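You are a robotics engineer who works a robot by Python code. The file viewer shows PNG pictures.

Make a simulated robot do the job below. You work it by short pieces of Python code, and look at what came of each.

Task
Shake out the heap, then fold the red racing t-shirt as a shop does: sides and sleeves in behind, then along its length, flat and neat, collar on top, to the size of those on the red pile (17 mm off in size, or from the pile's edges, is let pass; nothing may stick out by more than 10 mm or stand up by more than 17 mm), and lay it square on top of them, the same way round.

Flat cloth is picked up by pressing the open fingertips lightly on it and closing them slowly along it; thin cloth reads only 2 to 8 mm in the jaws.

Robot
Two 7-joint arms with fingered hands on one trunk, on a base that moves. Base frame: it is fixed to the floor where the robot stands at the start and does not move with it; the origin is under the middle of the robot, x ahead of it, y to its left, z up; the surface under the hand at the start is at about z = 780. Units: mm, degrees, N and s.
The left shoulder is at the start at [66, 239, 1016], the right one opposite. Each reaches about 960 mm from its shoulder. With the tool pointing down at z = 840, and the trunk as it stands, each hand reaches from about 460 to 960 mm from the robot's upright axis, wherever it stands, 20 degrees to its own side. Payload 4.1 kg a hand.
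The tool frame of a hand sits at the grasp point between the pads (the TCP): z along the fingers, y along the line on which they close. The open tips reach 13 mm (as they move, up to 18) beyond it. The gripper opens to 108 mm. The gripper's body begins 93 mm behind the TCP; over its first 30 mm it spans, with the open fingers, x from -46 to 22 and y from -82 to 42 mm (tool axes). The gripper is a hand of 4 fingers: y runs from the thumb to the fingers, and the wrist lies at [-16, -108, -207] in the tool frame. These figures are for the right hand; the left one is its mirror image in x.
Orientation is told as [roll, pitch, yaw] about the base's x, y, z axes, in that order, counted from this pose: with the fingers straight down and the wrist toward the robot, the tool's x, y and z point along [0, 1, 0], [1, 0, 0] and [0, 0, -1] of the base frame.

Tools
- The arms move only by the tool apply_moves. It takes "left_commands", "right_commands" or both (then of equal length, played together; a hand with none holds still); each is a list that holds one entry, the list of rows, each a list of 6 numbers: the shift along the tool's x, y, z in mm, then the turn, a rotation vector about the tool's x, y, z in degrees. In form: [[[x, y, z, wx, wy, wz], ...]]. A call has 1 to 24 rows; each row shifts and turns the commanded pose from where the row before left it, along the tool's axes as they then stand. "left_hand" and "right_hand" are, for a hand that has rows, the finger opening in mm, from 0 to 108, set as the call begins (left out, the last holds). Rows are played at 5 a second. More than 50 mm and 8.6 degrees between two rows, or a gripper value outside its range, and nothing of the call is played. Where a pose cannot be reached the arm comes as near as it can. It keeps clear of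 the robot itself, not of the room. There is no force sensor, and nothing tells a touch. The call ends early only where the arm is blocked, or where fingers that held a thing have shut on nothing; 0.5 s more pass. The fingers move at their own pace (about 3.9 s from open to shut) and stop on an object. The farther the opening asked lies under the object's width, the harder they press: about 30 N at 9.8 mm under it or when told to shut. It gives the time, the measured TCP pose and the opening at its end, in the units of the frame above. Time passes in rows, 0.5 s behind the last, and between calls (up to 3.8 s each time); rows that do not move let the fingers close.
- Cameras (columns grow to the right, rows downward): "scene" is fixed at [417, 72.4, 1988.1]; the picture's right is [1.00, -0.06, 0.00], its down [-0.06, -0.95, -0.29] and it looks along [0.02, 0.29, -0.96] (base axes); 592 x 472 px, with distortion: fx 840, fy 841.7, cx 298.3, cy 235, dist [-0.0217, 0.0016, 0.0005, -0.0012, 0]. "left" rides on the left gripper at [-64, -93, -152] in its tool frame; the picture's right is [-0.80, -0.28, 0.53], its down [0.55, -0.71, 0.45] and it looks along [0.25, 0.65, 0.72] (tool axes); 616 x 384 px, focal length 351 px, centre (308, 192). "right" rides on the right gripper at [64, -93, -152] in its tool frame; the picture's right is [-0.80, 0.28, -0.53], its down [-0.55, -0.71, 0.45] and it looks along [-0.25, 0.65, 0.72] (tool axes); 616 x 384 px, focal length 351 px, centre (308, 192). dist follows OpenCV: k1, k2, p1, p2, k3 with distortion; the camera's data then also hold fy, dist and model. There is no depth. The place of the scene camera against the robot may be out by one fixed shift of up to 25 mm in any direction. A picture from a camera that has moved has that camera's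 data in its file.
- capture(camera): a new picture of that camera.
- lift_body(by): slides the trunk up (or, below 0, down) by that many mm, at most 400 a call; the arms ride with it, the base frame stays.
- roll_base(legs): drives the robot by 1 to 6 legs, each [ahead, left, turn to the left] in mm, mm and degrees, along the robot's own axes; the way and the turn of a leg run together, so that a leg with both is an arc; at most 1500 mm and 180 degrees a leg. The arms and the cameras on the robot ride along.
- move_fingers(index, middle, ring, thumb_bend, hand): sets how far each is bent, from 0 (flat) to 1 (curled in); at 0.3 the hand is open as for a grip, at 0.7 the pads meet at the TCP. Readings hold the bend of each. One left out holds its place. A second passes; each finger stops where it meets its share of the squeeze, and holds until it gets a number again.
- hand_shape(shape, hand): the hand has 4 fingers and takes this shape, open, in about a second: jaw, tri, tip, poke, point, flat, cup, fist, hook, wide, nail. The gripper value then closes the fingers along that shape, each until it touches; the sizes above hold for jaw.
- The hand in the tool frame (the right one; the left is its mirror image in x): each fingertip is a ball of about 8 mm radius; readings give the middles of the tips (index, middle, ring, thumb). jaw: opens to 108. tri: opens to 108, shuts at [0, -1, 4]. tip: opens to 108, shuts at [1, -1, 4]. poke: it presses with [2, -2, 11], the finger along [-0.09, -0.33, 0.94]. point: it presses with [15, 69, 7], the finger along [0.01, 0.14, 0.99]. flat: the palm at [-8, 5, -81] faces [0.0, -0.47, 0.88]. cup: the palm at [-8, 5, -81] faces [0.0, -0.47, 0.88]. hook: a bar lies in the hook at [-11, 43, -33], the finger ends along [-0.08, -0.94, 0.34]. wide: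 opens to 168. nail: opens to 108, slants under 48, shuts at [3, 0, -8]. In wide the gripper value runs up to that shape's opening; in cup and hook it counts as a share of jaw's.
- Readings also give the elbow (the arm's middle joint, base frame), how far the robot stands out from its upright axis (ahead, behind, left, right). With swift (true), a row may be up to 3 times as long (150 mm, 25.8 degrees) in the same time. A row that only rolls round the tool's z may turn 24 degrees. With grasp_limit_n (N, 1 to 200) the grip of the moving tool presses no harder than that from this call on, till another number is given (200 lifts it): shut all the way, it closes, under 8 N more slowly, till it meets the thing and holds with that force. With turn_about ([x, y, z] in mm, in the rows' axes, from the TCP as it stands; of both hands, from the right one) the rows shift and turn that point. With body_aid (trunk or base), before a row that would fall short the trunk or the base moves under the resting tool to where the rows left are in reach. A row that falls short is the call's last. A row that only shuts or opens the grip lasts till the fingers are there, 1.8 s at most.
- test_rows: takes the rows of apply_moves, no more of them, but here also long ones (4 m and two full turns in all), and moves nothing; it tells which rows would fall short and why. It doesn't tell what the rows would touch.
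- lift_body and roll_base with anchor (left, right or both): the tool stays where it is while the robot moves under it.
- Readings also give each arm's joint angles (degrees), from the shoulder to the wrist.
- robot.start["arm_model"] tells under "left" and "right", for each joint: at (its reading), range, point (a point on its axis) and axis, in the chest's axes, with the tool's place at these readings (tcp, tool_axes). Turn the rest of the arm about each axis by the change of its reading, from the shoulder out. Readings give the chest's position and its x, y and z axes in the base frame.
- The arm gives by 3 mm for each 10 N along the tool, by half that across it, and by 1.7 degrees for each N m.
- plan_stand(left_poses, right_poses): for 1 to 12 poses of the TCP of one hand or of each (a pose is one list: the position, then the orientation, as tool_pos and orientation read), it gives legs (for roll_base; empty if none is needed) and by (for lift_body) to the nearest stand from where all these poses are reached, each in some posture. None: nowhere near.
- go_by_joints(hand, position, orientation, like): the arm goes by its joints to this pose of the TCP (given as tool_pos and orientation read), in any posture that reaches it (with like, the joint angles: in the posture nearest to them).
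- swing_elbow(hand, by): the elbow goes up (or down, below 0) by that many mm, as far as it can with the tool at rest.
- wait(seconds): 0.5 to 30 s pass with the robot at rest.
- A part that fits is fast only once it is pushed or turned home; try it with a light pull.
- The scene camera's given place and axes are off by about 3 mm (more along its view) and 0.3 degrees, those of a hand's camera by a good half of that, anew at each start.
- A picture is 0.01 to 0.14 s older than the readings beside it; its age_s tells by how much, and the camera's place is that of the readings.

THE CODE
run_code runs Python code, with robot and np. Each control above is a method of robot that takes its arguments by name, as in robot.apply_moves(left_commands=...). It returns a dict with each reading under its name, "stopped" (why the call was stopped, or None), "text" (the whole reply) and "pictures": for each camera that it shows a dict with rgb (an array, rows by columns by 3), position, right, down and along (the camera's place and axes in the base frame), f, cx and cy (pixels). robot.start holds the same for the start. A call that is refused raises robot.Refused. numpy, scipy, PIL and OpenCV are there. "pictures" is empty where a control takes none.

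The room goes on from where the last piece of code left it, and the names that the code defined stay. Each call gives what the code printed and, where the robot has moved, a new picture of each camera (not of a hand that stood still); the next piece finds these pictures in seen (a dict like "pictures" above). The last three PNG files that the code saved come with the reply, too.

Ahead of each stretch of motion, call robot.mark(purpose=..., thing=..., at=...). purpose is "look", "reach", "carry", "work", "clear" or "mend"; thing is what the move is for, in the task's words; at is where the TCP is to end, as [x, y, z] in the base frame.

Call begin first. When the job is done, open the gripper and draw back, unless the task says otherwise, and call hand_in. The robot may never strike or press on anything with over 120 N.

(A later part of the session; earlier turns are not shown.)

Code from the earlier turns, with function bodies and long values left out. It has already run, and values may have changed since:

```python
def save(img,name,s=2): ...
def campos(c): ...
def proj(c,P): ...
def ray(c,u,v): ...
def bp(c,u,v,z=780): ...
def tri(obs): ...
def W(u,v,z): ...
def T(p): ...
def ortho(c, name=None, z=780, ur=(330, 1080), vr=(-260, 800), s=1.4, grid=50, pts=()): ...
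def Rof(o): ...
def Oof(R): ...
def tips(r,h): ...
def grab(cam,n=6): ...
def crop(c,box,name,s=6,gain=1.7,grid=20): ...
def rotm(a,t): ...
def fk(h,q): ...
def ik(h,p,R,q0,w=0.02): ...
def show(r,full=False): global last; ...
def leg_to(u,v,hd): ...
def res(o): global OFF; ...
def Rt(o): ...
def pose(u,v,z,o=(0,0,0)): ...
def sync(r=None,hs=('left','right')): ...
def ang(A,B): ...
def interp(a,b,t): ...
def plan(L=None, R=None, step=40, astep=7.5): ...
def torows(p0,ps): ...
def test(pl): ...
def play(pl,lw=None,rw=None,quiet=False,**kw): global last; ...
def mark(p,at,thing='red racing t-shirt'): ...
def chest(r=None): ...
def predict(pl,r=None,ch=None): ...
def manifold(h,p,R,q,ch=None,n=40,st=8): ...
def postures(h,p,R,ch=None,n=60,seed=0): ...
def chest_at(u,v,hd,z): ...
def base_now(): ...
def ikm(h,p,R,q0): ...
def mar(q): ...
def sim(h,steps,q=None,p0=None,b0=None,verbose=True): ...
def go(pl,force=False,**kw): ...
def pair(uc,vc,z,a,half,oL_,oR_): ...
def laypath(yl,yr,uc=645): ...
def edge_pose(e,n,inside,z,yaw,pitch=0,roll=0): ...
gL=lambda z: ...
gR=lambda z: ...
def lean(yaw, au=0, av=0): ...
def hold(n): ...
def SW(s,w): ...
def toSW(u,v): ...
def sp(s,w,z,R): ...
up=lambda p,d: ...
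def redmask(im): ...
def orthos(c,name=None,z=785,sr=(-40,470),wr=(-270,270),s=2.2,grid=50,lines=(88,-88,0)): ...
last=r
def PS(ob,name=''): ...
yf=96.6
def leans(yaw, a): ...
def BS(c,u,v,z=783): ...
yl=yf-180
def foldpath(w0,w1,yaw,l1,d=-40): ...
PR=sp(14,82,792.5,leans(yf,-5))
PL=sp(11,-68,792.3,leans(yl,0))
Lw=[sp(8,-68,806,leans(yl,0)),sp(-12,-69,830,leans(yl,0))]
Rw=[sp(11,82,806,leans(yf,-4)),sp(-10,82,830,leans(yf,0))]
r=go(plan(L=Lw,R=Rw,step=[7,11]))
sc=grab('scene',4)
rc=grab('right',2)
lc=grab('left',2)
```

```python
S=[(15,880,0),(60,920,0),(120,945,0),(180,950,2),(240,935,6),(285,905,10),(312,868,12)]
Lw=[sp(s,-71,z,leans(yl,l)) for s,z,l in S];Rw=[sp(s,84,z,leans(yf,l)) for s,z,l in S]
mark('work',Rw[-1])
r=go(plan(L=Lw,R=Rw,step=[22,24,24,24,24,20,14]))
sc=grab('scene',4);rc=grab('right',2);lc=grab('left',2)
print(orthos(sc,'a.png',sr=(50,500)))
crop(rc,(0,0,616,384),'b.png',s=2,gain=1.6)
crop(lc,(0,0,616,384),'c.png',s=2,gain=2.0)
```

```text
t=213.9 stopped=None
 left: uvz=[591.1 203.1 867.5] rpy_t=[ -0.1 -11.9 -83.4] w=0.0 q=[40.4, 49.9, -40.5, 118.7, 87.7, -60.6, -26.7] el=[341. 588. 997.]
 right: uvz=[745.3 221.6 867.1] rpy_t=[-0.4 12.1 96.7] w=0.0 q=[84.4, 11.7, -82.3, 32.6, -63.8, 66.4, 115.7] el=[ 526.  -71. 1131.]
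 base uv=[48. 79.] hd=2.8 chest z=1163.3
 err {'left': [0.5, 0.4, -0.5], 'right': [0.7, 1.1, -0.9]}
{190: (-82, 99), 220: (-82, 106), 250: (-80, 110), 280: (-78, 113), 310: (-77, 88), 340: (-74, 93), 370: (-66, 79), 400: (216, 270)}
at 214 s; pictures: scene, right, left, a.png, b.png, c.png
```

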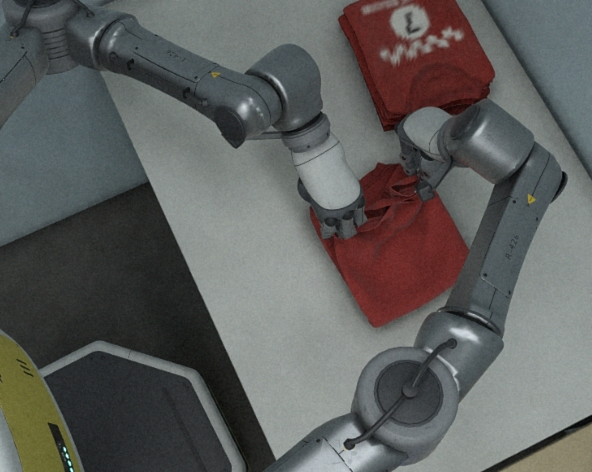

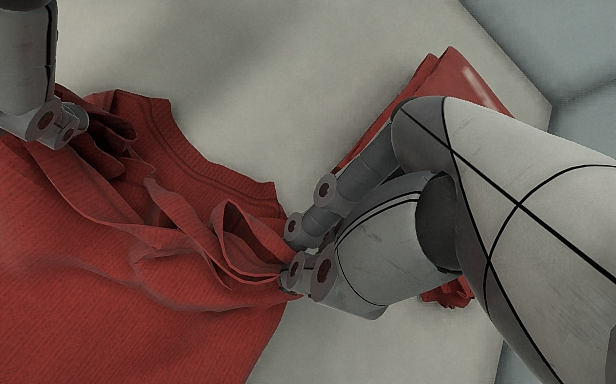

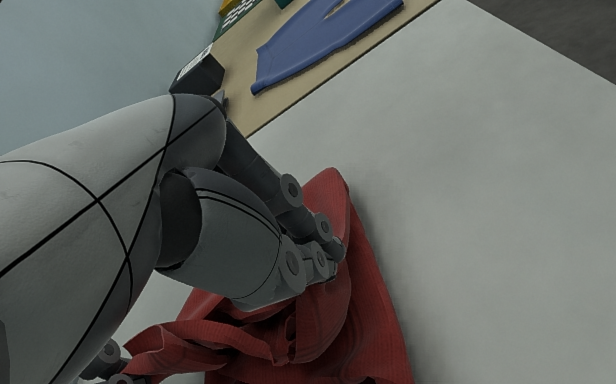

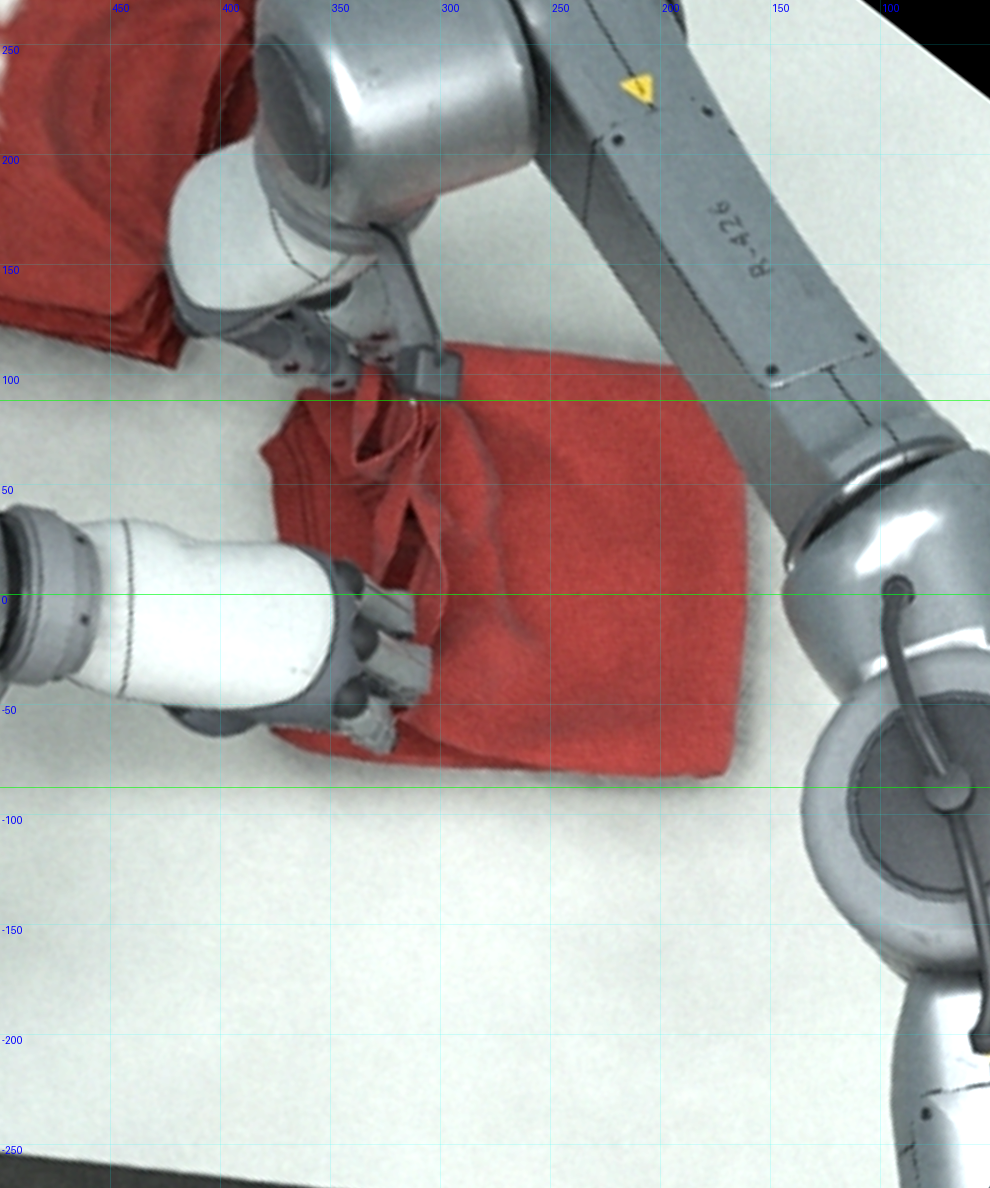

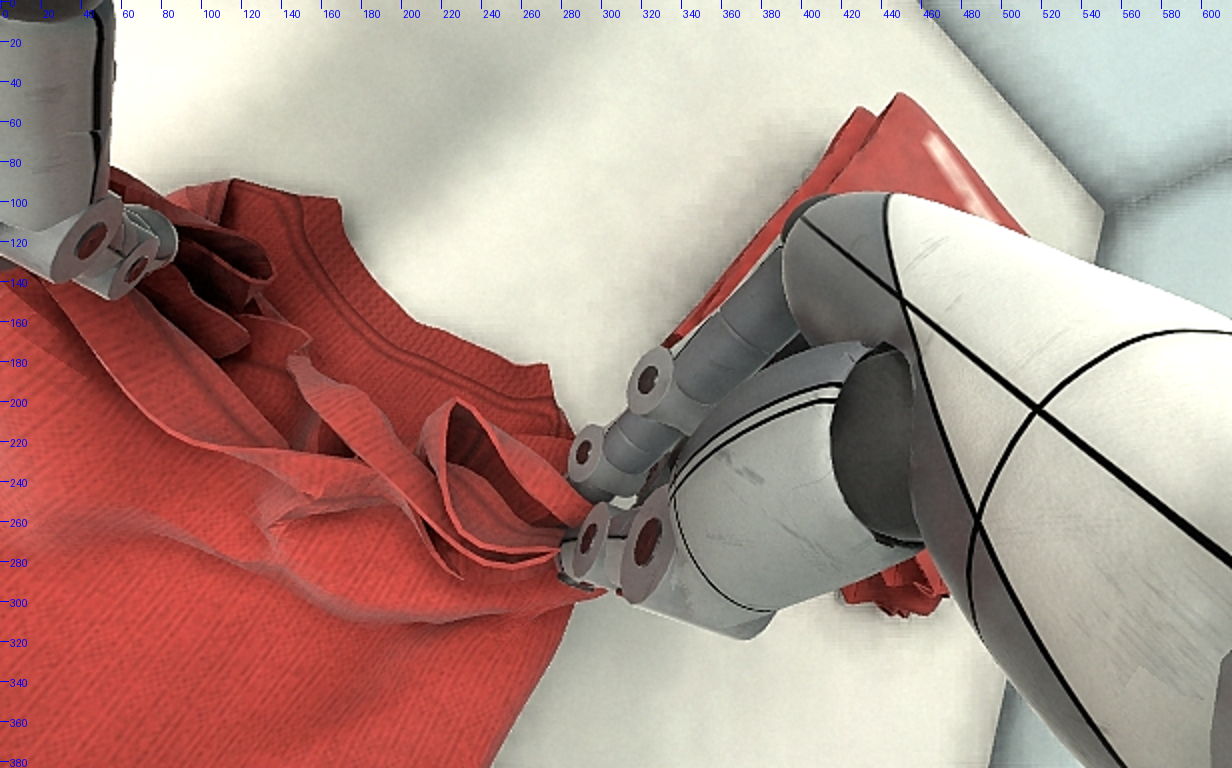

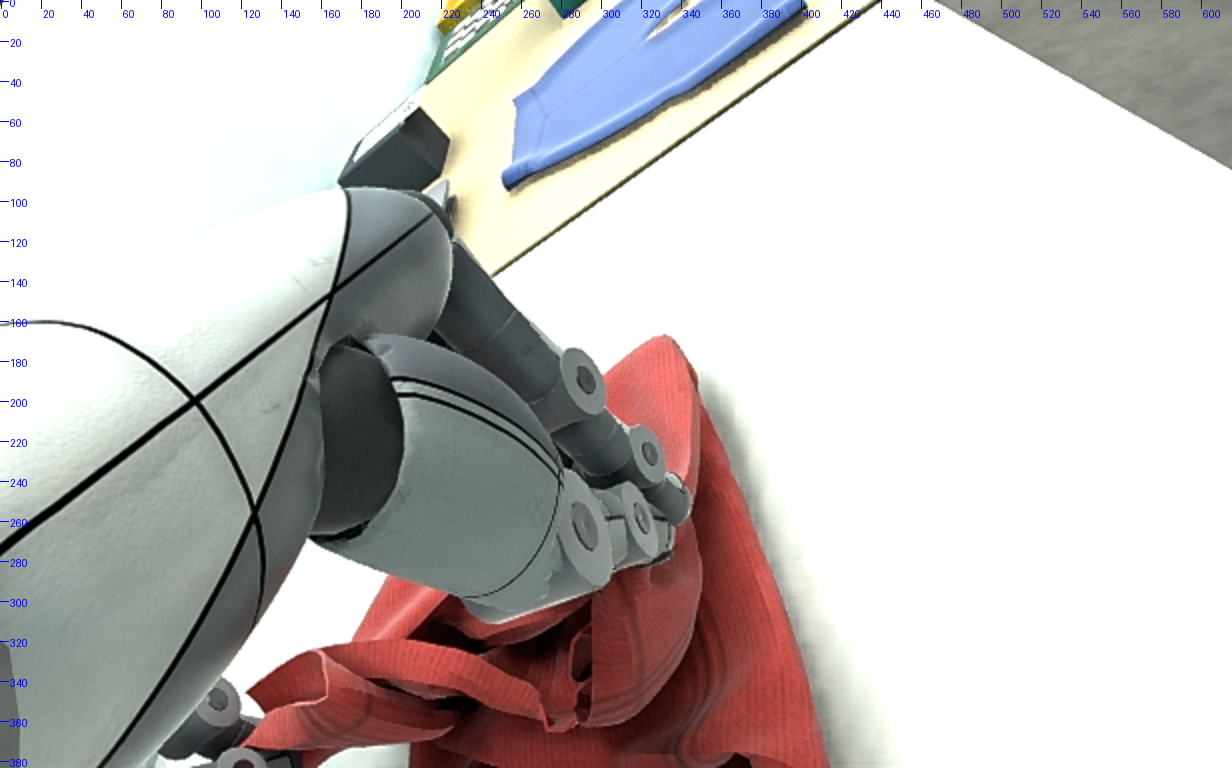

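```python
show(last)
sc=grab('scene',8);rc=grab('right',4);lc=grab('left',4)
crop(sc,(300,140,480,335),'a.png',s=5.5,gain=2.1,grid=10)
crop(rc,(0,70,310,330),'b.png',s=4,gain=1.8,grid=20)
crop(lc,(110,250,420,384),'c.png',s=4,gain=2.2,grid=20)
PS([(rc,135,135),(lc,275,364)],'near flap corner?')
PS([(rc,228,199),(lc,226,364)],'far flap corner?')
PS([(sc,376,327),(lc,334,167)],'near fold corner')
for l in (12,18,25):
    sim('right',[(sp(340,84,818,leans(yf,l)),None)]);sim('left',[(sp(340,-71,818,leans(yl,l)),None)])
```

```text
t=213.9 stopped=None
 left: uvz=[591.1 203.1 867.5] rpy_t=[ -0.1 -11.9 -83.4] w=0.0 q=[40.4, 49.9, -40.5, 118.7, 87.7, -60.6, -26.7] el=[341. 588. 997.]
 right: uvz=[745.3 221.6 867.1] rpy_t=[-0.4 12.1 96.7] w=0.0 q=[84.4, 11.7, -82.3, 32.6, -63.8, 66.4, 115.7] el=[ 526.  -71. 1131.]
 base uv=[48. 79.] hd=2.8 chest z=1163.3
near flap corner? [335.1 -22.4] [636.2 231.3 842.5] [[5.7, -0.5], [2.9, -4.8]]
far flap corner? [324.2  27.6] [687.1 226.2 842.1] [[-18.2, 2.4], [-12.8, 13.2]]
near fold corner [166.8 -84. ] [594.3  57.  809.7] [[-0.5, 0.4], [-1.0, 0.5]]
  r [741. 248. 818.] q [ 82.  -4. -83.   6. -60.  69. 103.] el [ 485.   14. 1091.] vmax 14 marg 4 err 0.1
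  l [587. 231. 818.] q [ 35.  51. -41. 114.  90. -59. -36.] el [316. 592. 982.] vmax 592 marg 30 err 0.0
  r [741. 248. 818.] q [  88.   -5. -147.   11.    1.   66.  104.] el [ 489.   12. 1102.] vmax 12 marg 0 err 3.6
  l [587. 231. 818.] q [ 32.  50. -37. 112.  95. -57. -42.] el [301. 593. 968.] vmax 593 marg 32 err 0.0
  r [741. 248. 818.] q [  89.   -7. -147.    9.   -6.   68.  108.] el [ 483.   25. 1104.] vmax 25 marg 0 err 13.0
  l [587. 231. 818.] q [ 28.  48. -31. 110. 101. -57. -50.] el [284. 588. 948.] vmax 588 marg 34 err 0.0
at 214 s; pictures: a.png, b.png, c.png
```

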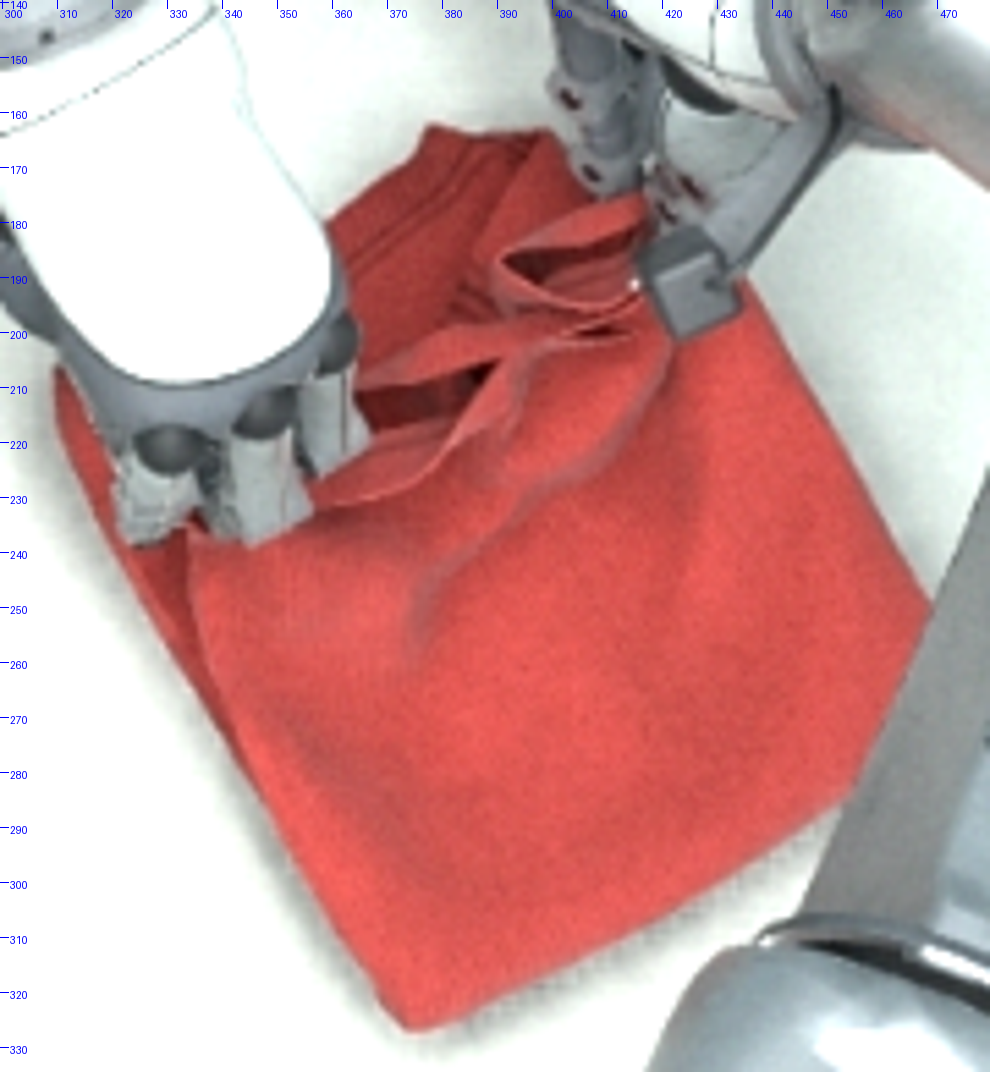

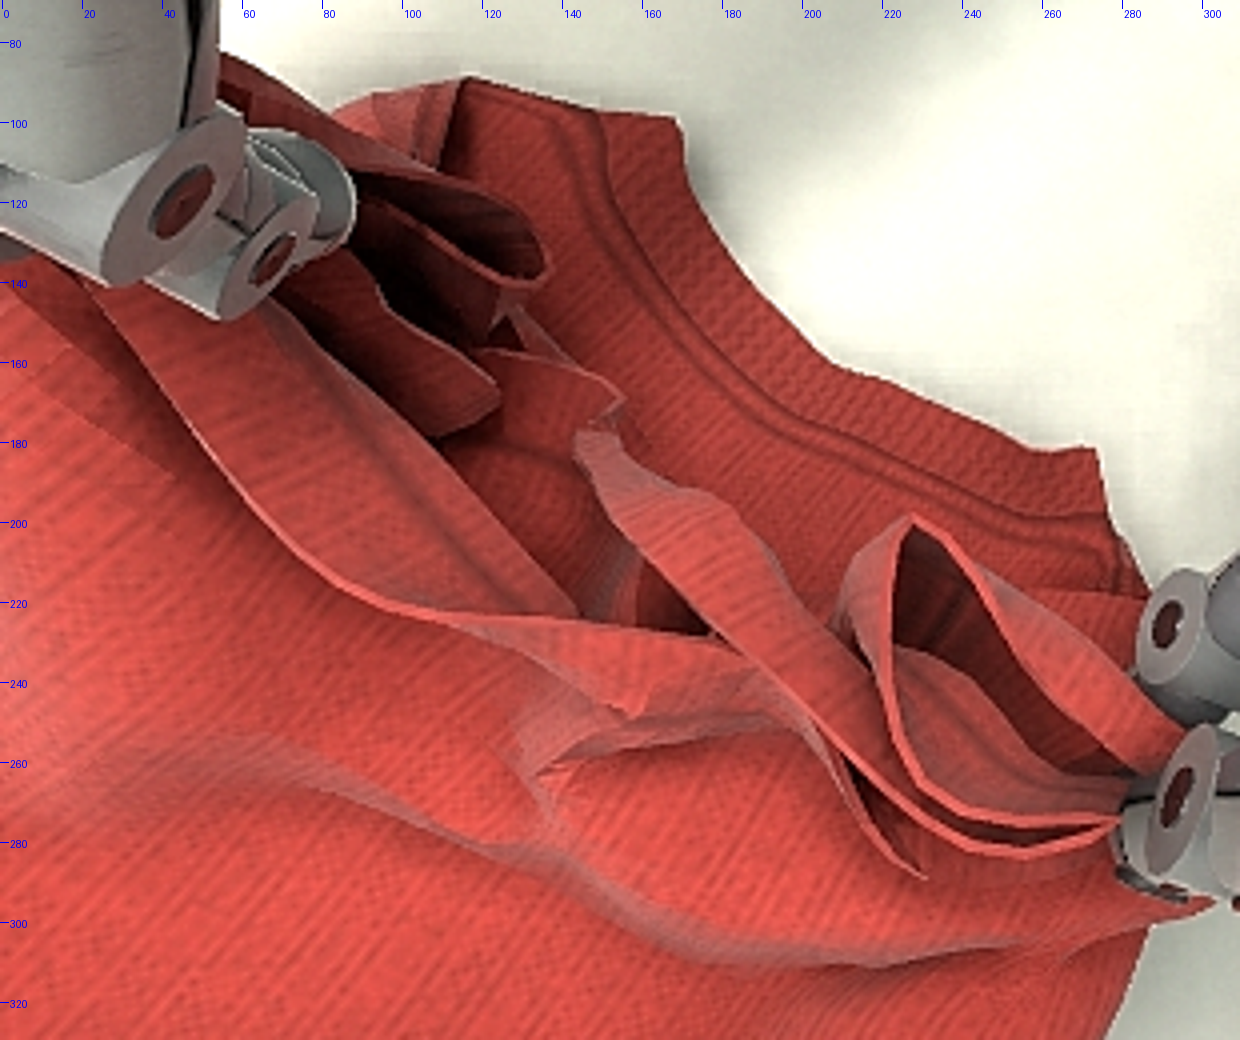

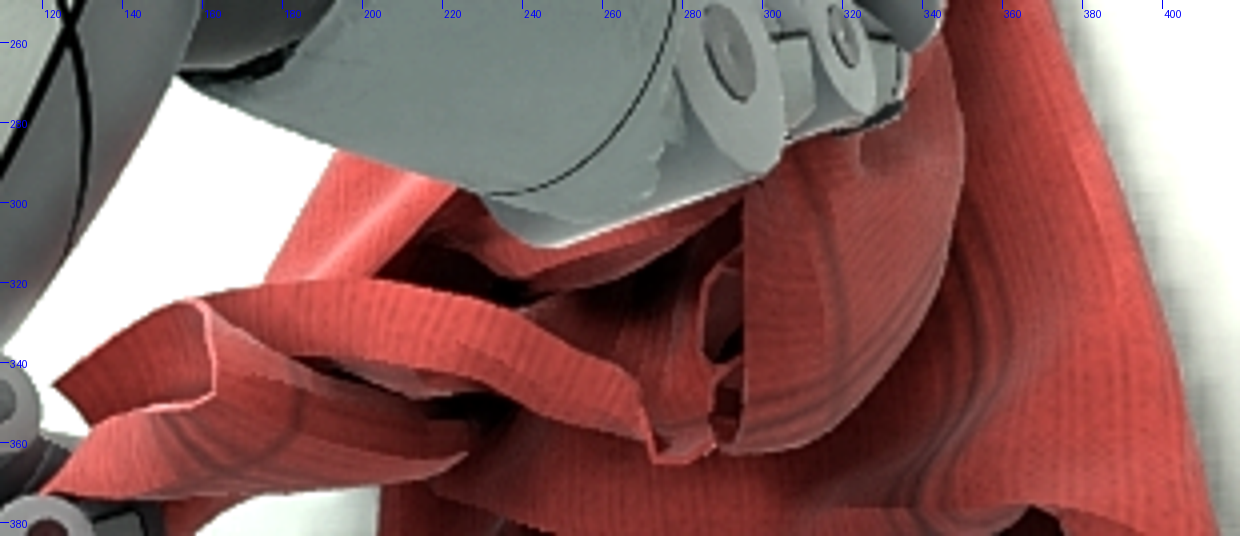

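```python
Lw=[sp(323,-72,850,leans(yl,18)),sp(332,-72,831,leans(yl,23)),sp(336,-71,815,leans(yl,26))]
Rw=[sp(319,84,850,leans(yf,12)),sp(327,84,831,leans(yf,12)),sp(331,83,815,leans(yf,12))]
mark('work',Rw[-1])
r=go(plan(L=Lw,R=Rw,step=[10,9,7]))
sc=grab('scene',4);rc=grab('right',2);lc=grab('left',2)
print(orthos(sc,'a.png',z=800,sr=(100,480),wr=(-150,200),s=3))
crop(rc,(0,40,400,384),'b.png',s=3,gain=1.7)
crop(lc,(60,120,480,384),'c.png',s=3,gain=2.2)
```

```text
t=216.6 stopped=None
 left: uvz=[588.3 226.5 814.9] rpy_t=[  0.1 -26.1 -83.5] w=0.0 q=[28.3, 48.5, -33.1, 111.0, 101.5, -54.4, -50.1] el=[285. 593. 950.]
 right: uvz=[742.6 240.8 815.1] rpy_t=[-0.4 12.1 96.7] w=0.0 q=[81.2, 4.5, -83.0, 22.2, -63.2, 64.8, 110.3] el=[ 510.  -33. 1098.]
 base uv=[48. 79.] hd=2.8 chest z=1163.3
 err {'left': [0.4, -0.1, -0.1], 'right': [1.2, 1.4, 0.1]}
{190: (-85, 19), 220: (-87, 76), 250: (-85, 98), 280: (-81, 97), 310: (-80, 63), 340: (-14, 77), 370: (31, 68), 400: (188, 200)}
at 222 s; pictures: scene, right, left, a.png, b.png, c.png
```

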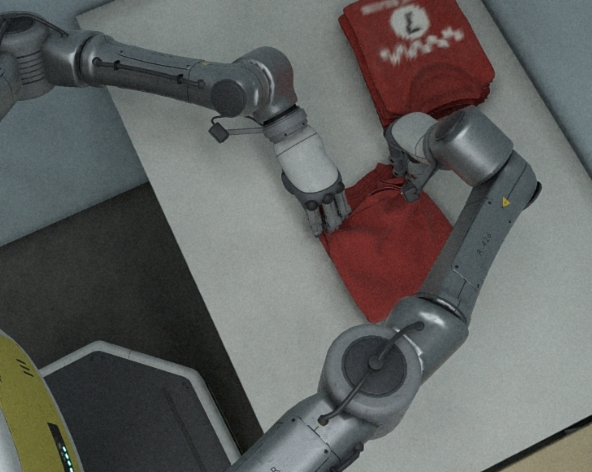

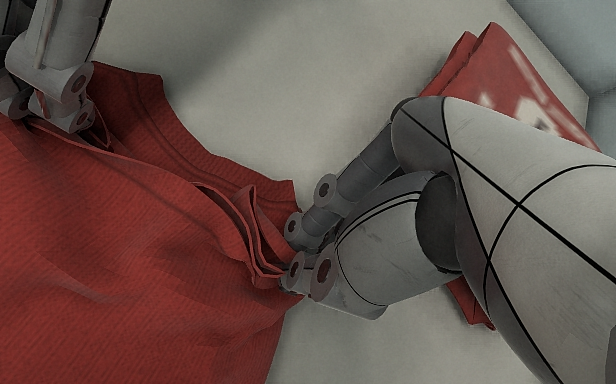

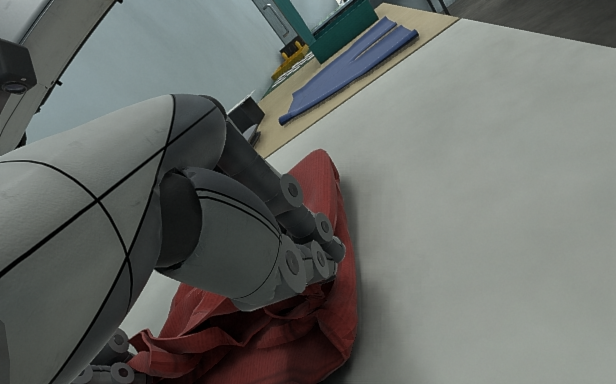

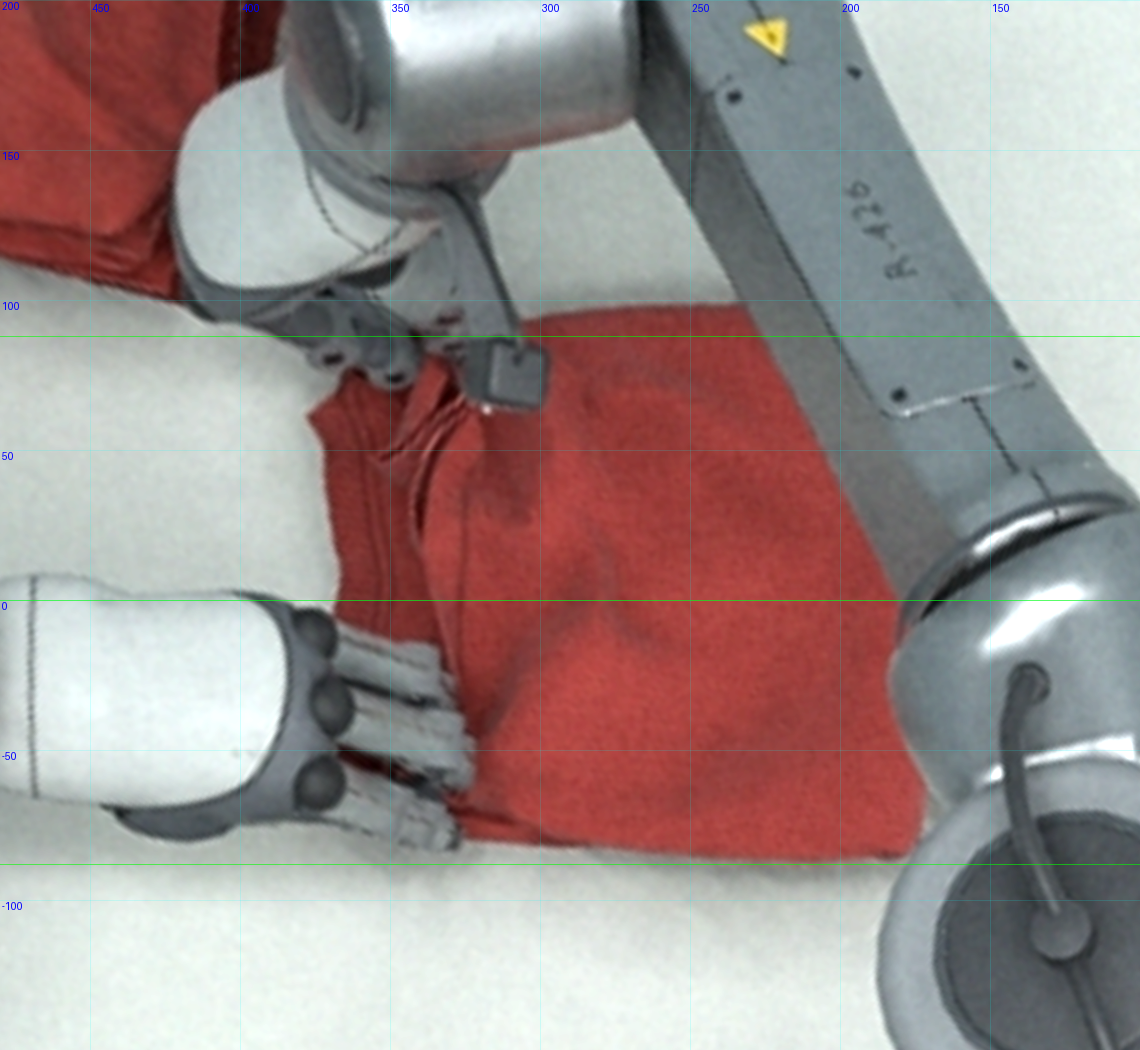

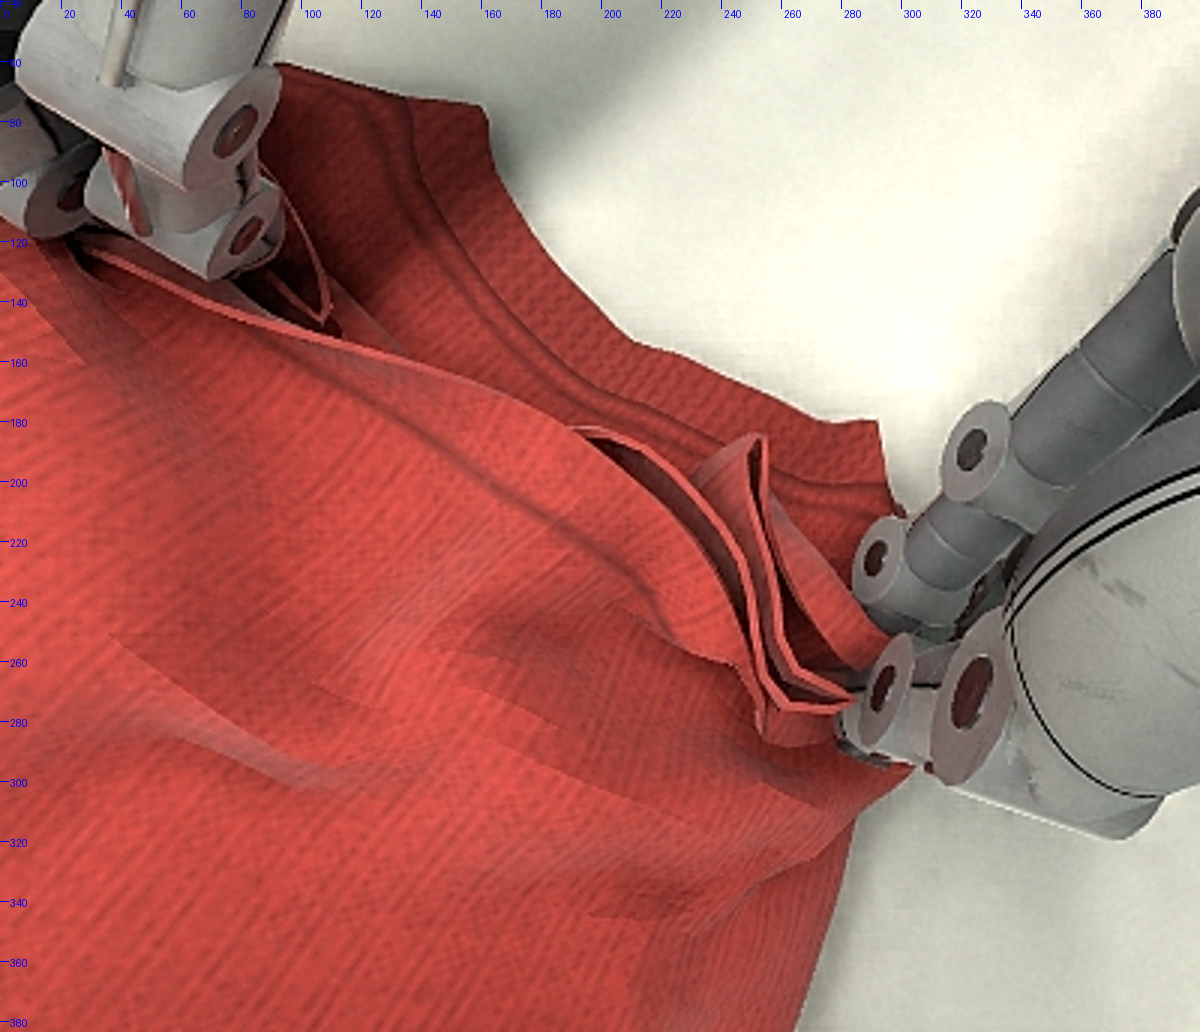

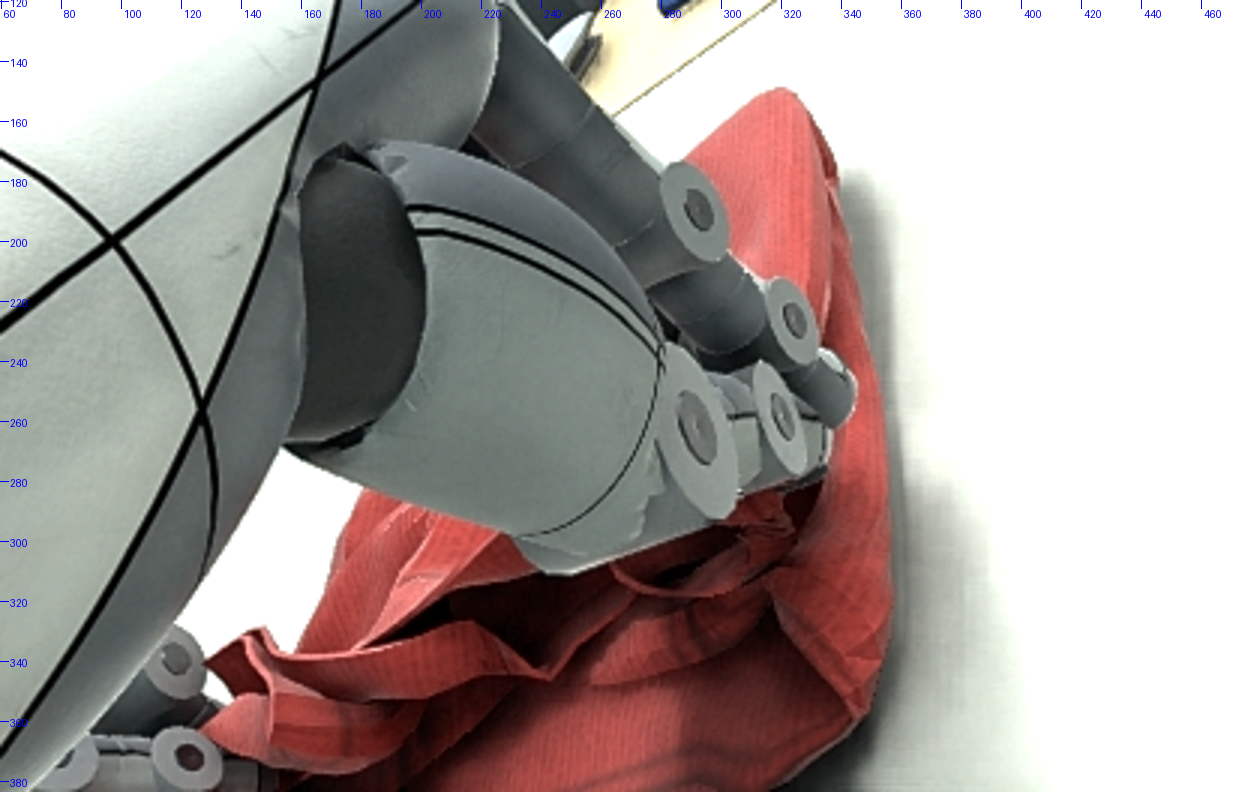

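```python
Lw=[sp(338,-70,817,leans(yl,2)),sp(372,-68,817,leans(yl,-10)),sp(378,-66,845,leans(yl,-10))]
Rw=[sp(335,82,817,leans(yf,0)),sp(366,80,817,leans(yf,-10)),sp(366,76,850,leans(yf,-10))]
mark('clear',Rw[-1])
pl=plan(L=Lw,R=Rw,step=[0.75,7,16])
r=go(pl,lw=30,rw=30)
sc=grab('scene',4);rc=grab('right',2);lc=grab('left',2)
print(orthos(sc,'a.png',z=800,sr=(100,480),wr=(-150,200),s=3))
crop(rc,(0,40,400,384),'b.png',s=3,gain=1.7)
crop(lc,(60,60,520,384),'c.png',s=2.7,gain=2.2)
```

```text
t=226.5 stopped=None
 left: uvz=[587.8 269.2 844.9] rpy_t=[  0.1   9.6 -83.3] w=29.9 q=[47.1, 53.3, -48.8, 118.9, 80.5, -73.5, -20.3] el=[ 360.  594. 1036.]
 right: uvz=[731.  274.6 850.1] rpy_t=[-0.4 -9.6 96.9] w=30.2 q=[74.3, 11.7, -71.7, 36.0, -55.8, 56.8, 104.7] el=[ 516.  -92. 1070.]
 base uv=[48. 79.] hd=2.8 chest z=1163.4
 err {'left': [-0.1, 0.3, -0.1], 'right': [0.6, 1.3, 0.1]}
{190: (-86, 89), 220: (-88, 99), 250: (-89, 100), 280: (-89, 100), 310: (-85, 98), 340: (-84, 88), 370: (32, 67), 400: (188, 200)}
at 226 s; pictures: scene, right, left, a.png, b.png, c.png
```

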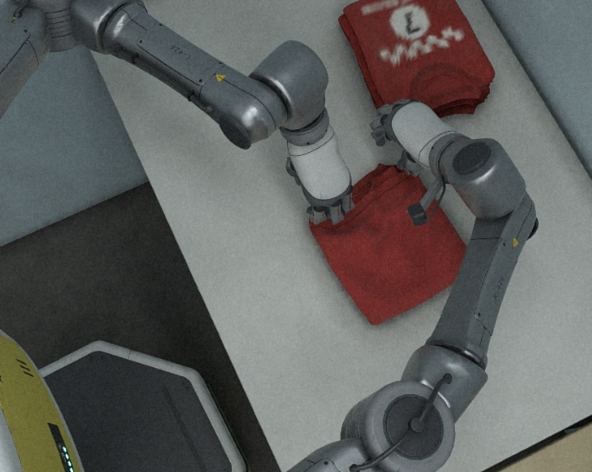

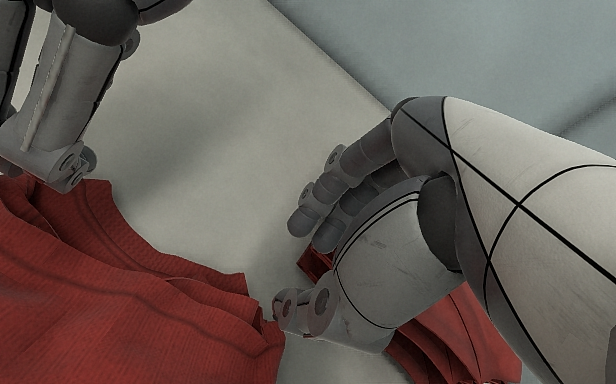

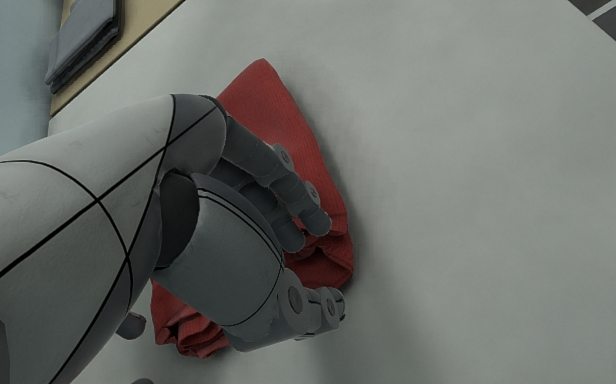

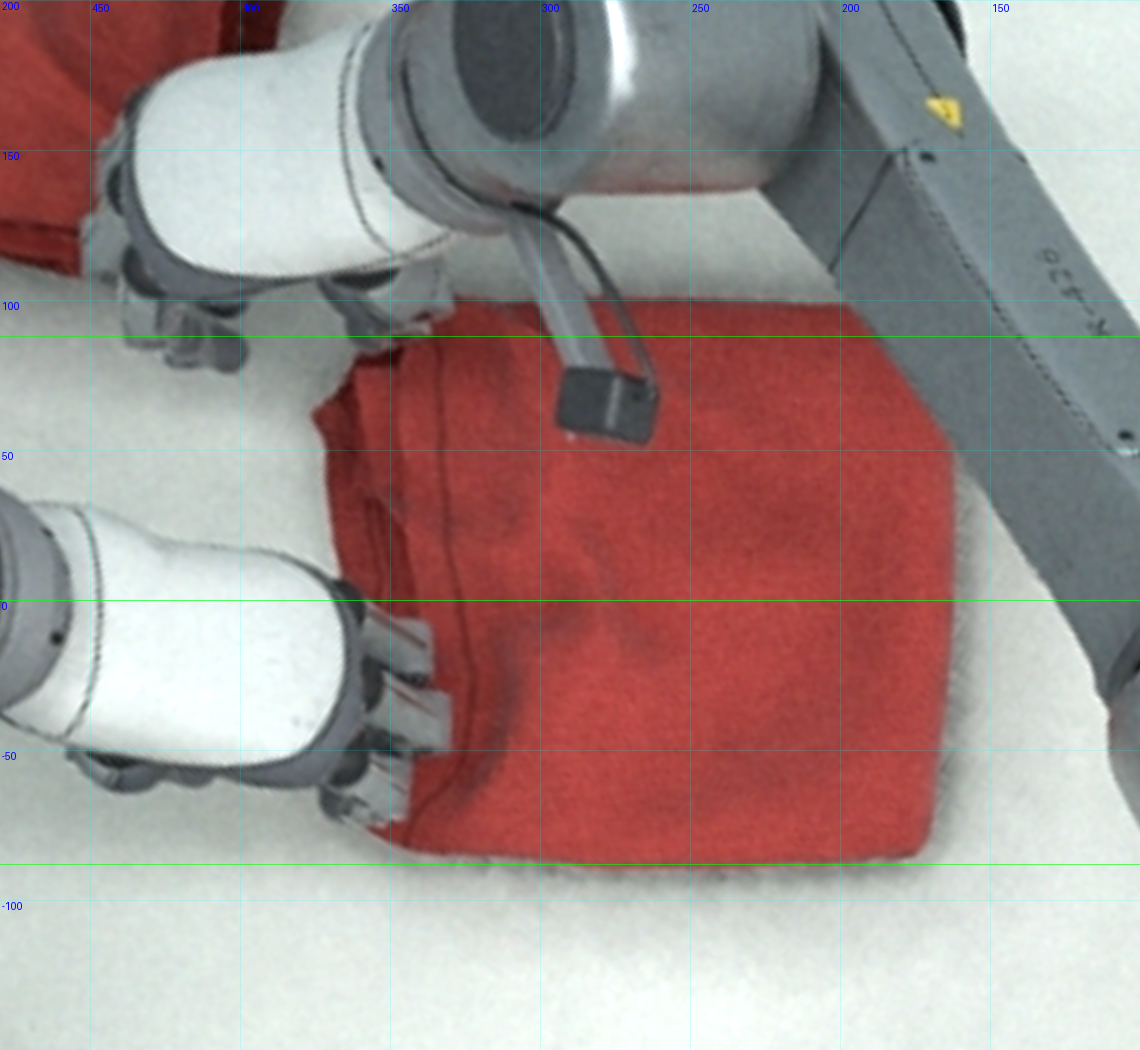

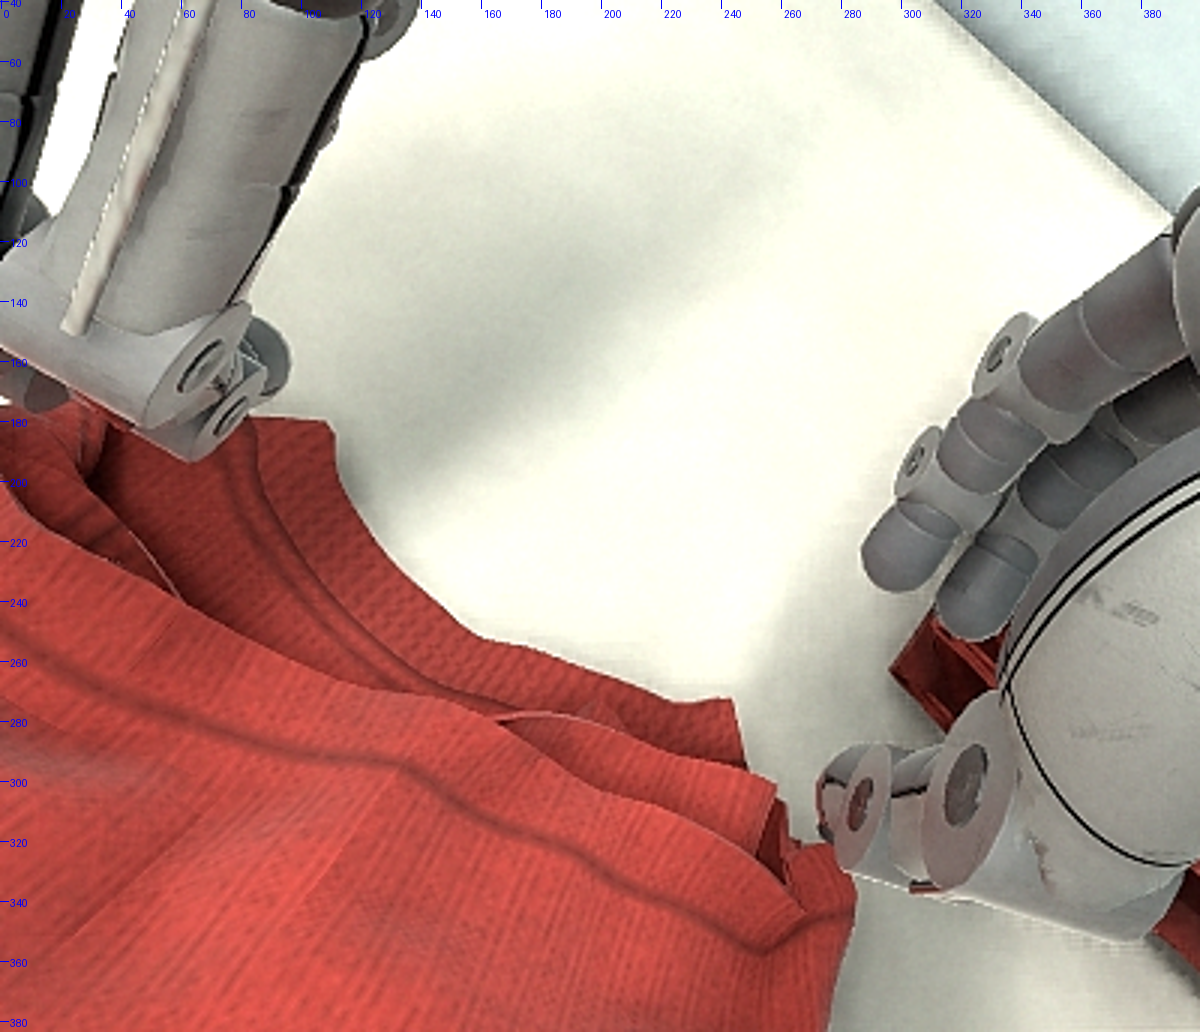

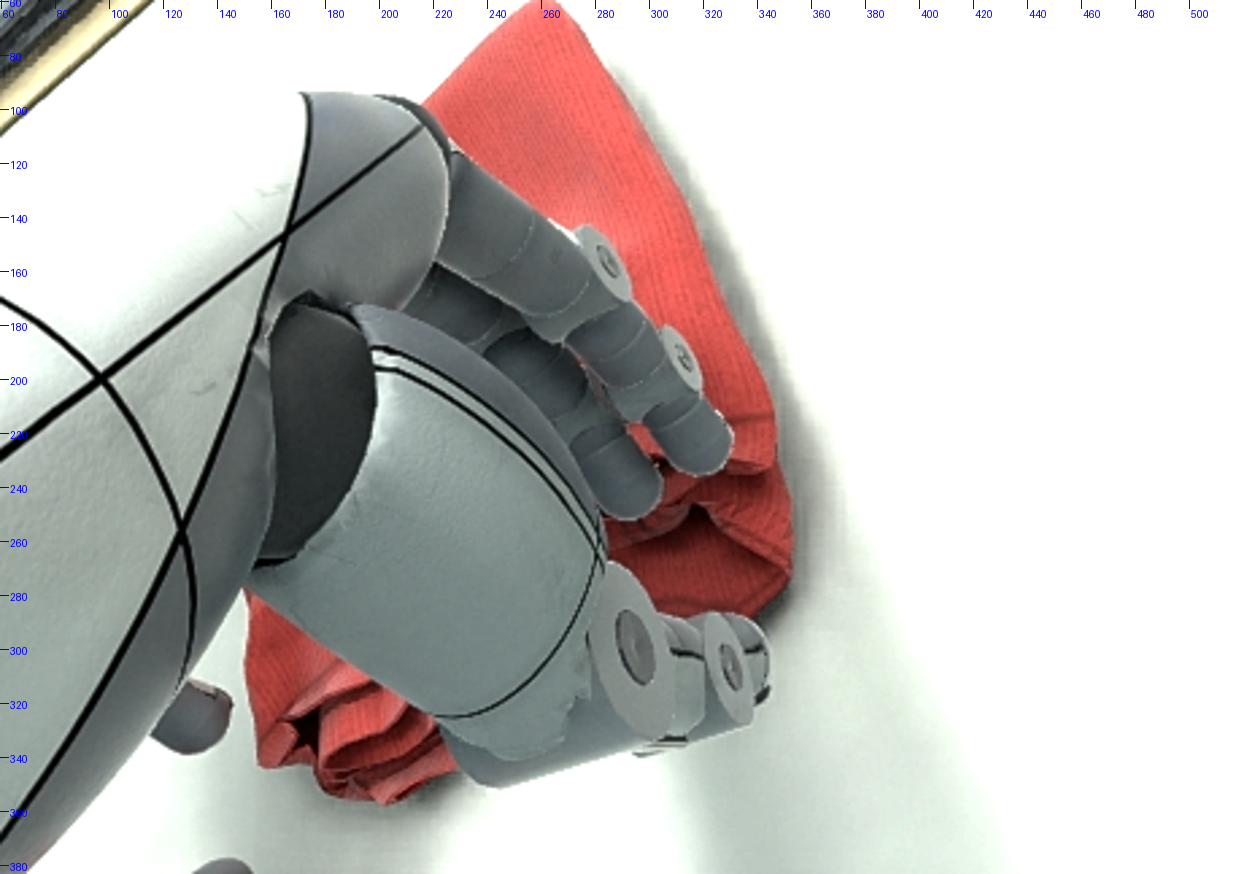

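```python
sc=grab('scene',8);rc=grab('right',4);lc=grab('left',4)
crop(sc,(295,140,480,335),'a.png',s=5.5,gain=2.1,grid=10)
crop(lc,(130,280,270,384),'b.png',s=8,gain=2.4,grid=10)
crop(rc,(190,250,320,384),'c.png',s=8,gain=2,grid=10)
PS([(rc,285,323),(lc,154,343)],'far hem corner')
PS([(sc,374,324),(lc,262,59)],'near fold corner')
PS([(rc,244,273),(lc,202,357),(sc,380,164)],'far collar tip')
PS([(rc,258,302),(lc,183,352)],'inner fold')
```

```text
far hem corner [352.7  90.9] [746.7 261.8 814.8] [[-2.8, 0.7], [-2.0, 1.6]]
near fold corner [171.9 -83.6] [594.2  62.1 810.3] [[-0.2, 0.2], [-0.4, 0.3]]
far collar tip [375.4  61.6] [715.  281.  801.1] [[-2.7, 3.0], [-2.2, 0.5], [-1.0, -0.9]]
inner fold [365.2  77.2] [731.7 272.7 800.9] [[-1.0, 0.3], [-0.7, 0.7]]
at 226 s; pictures: a.png, b.png, c.png
```

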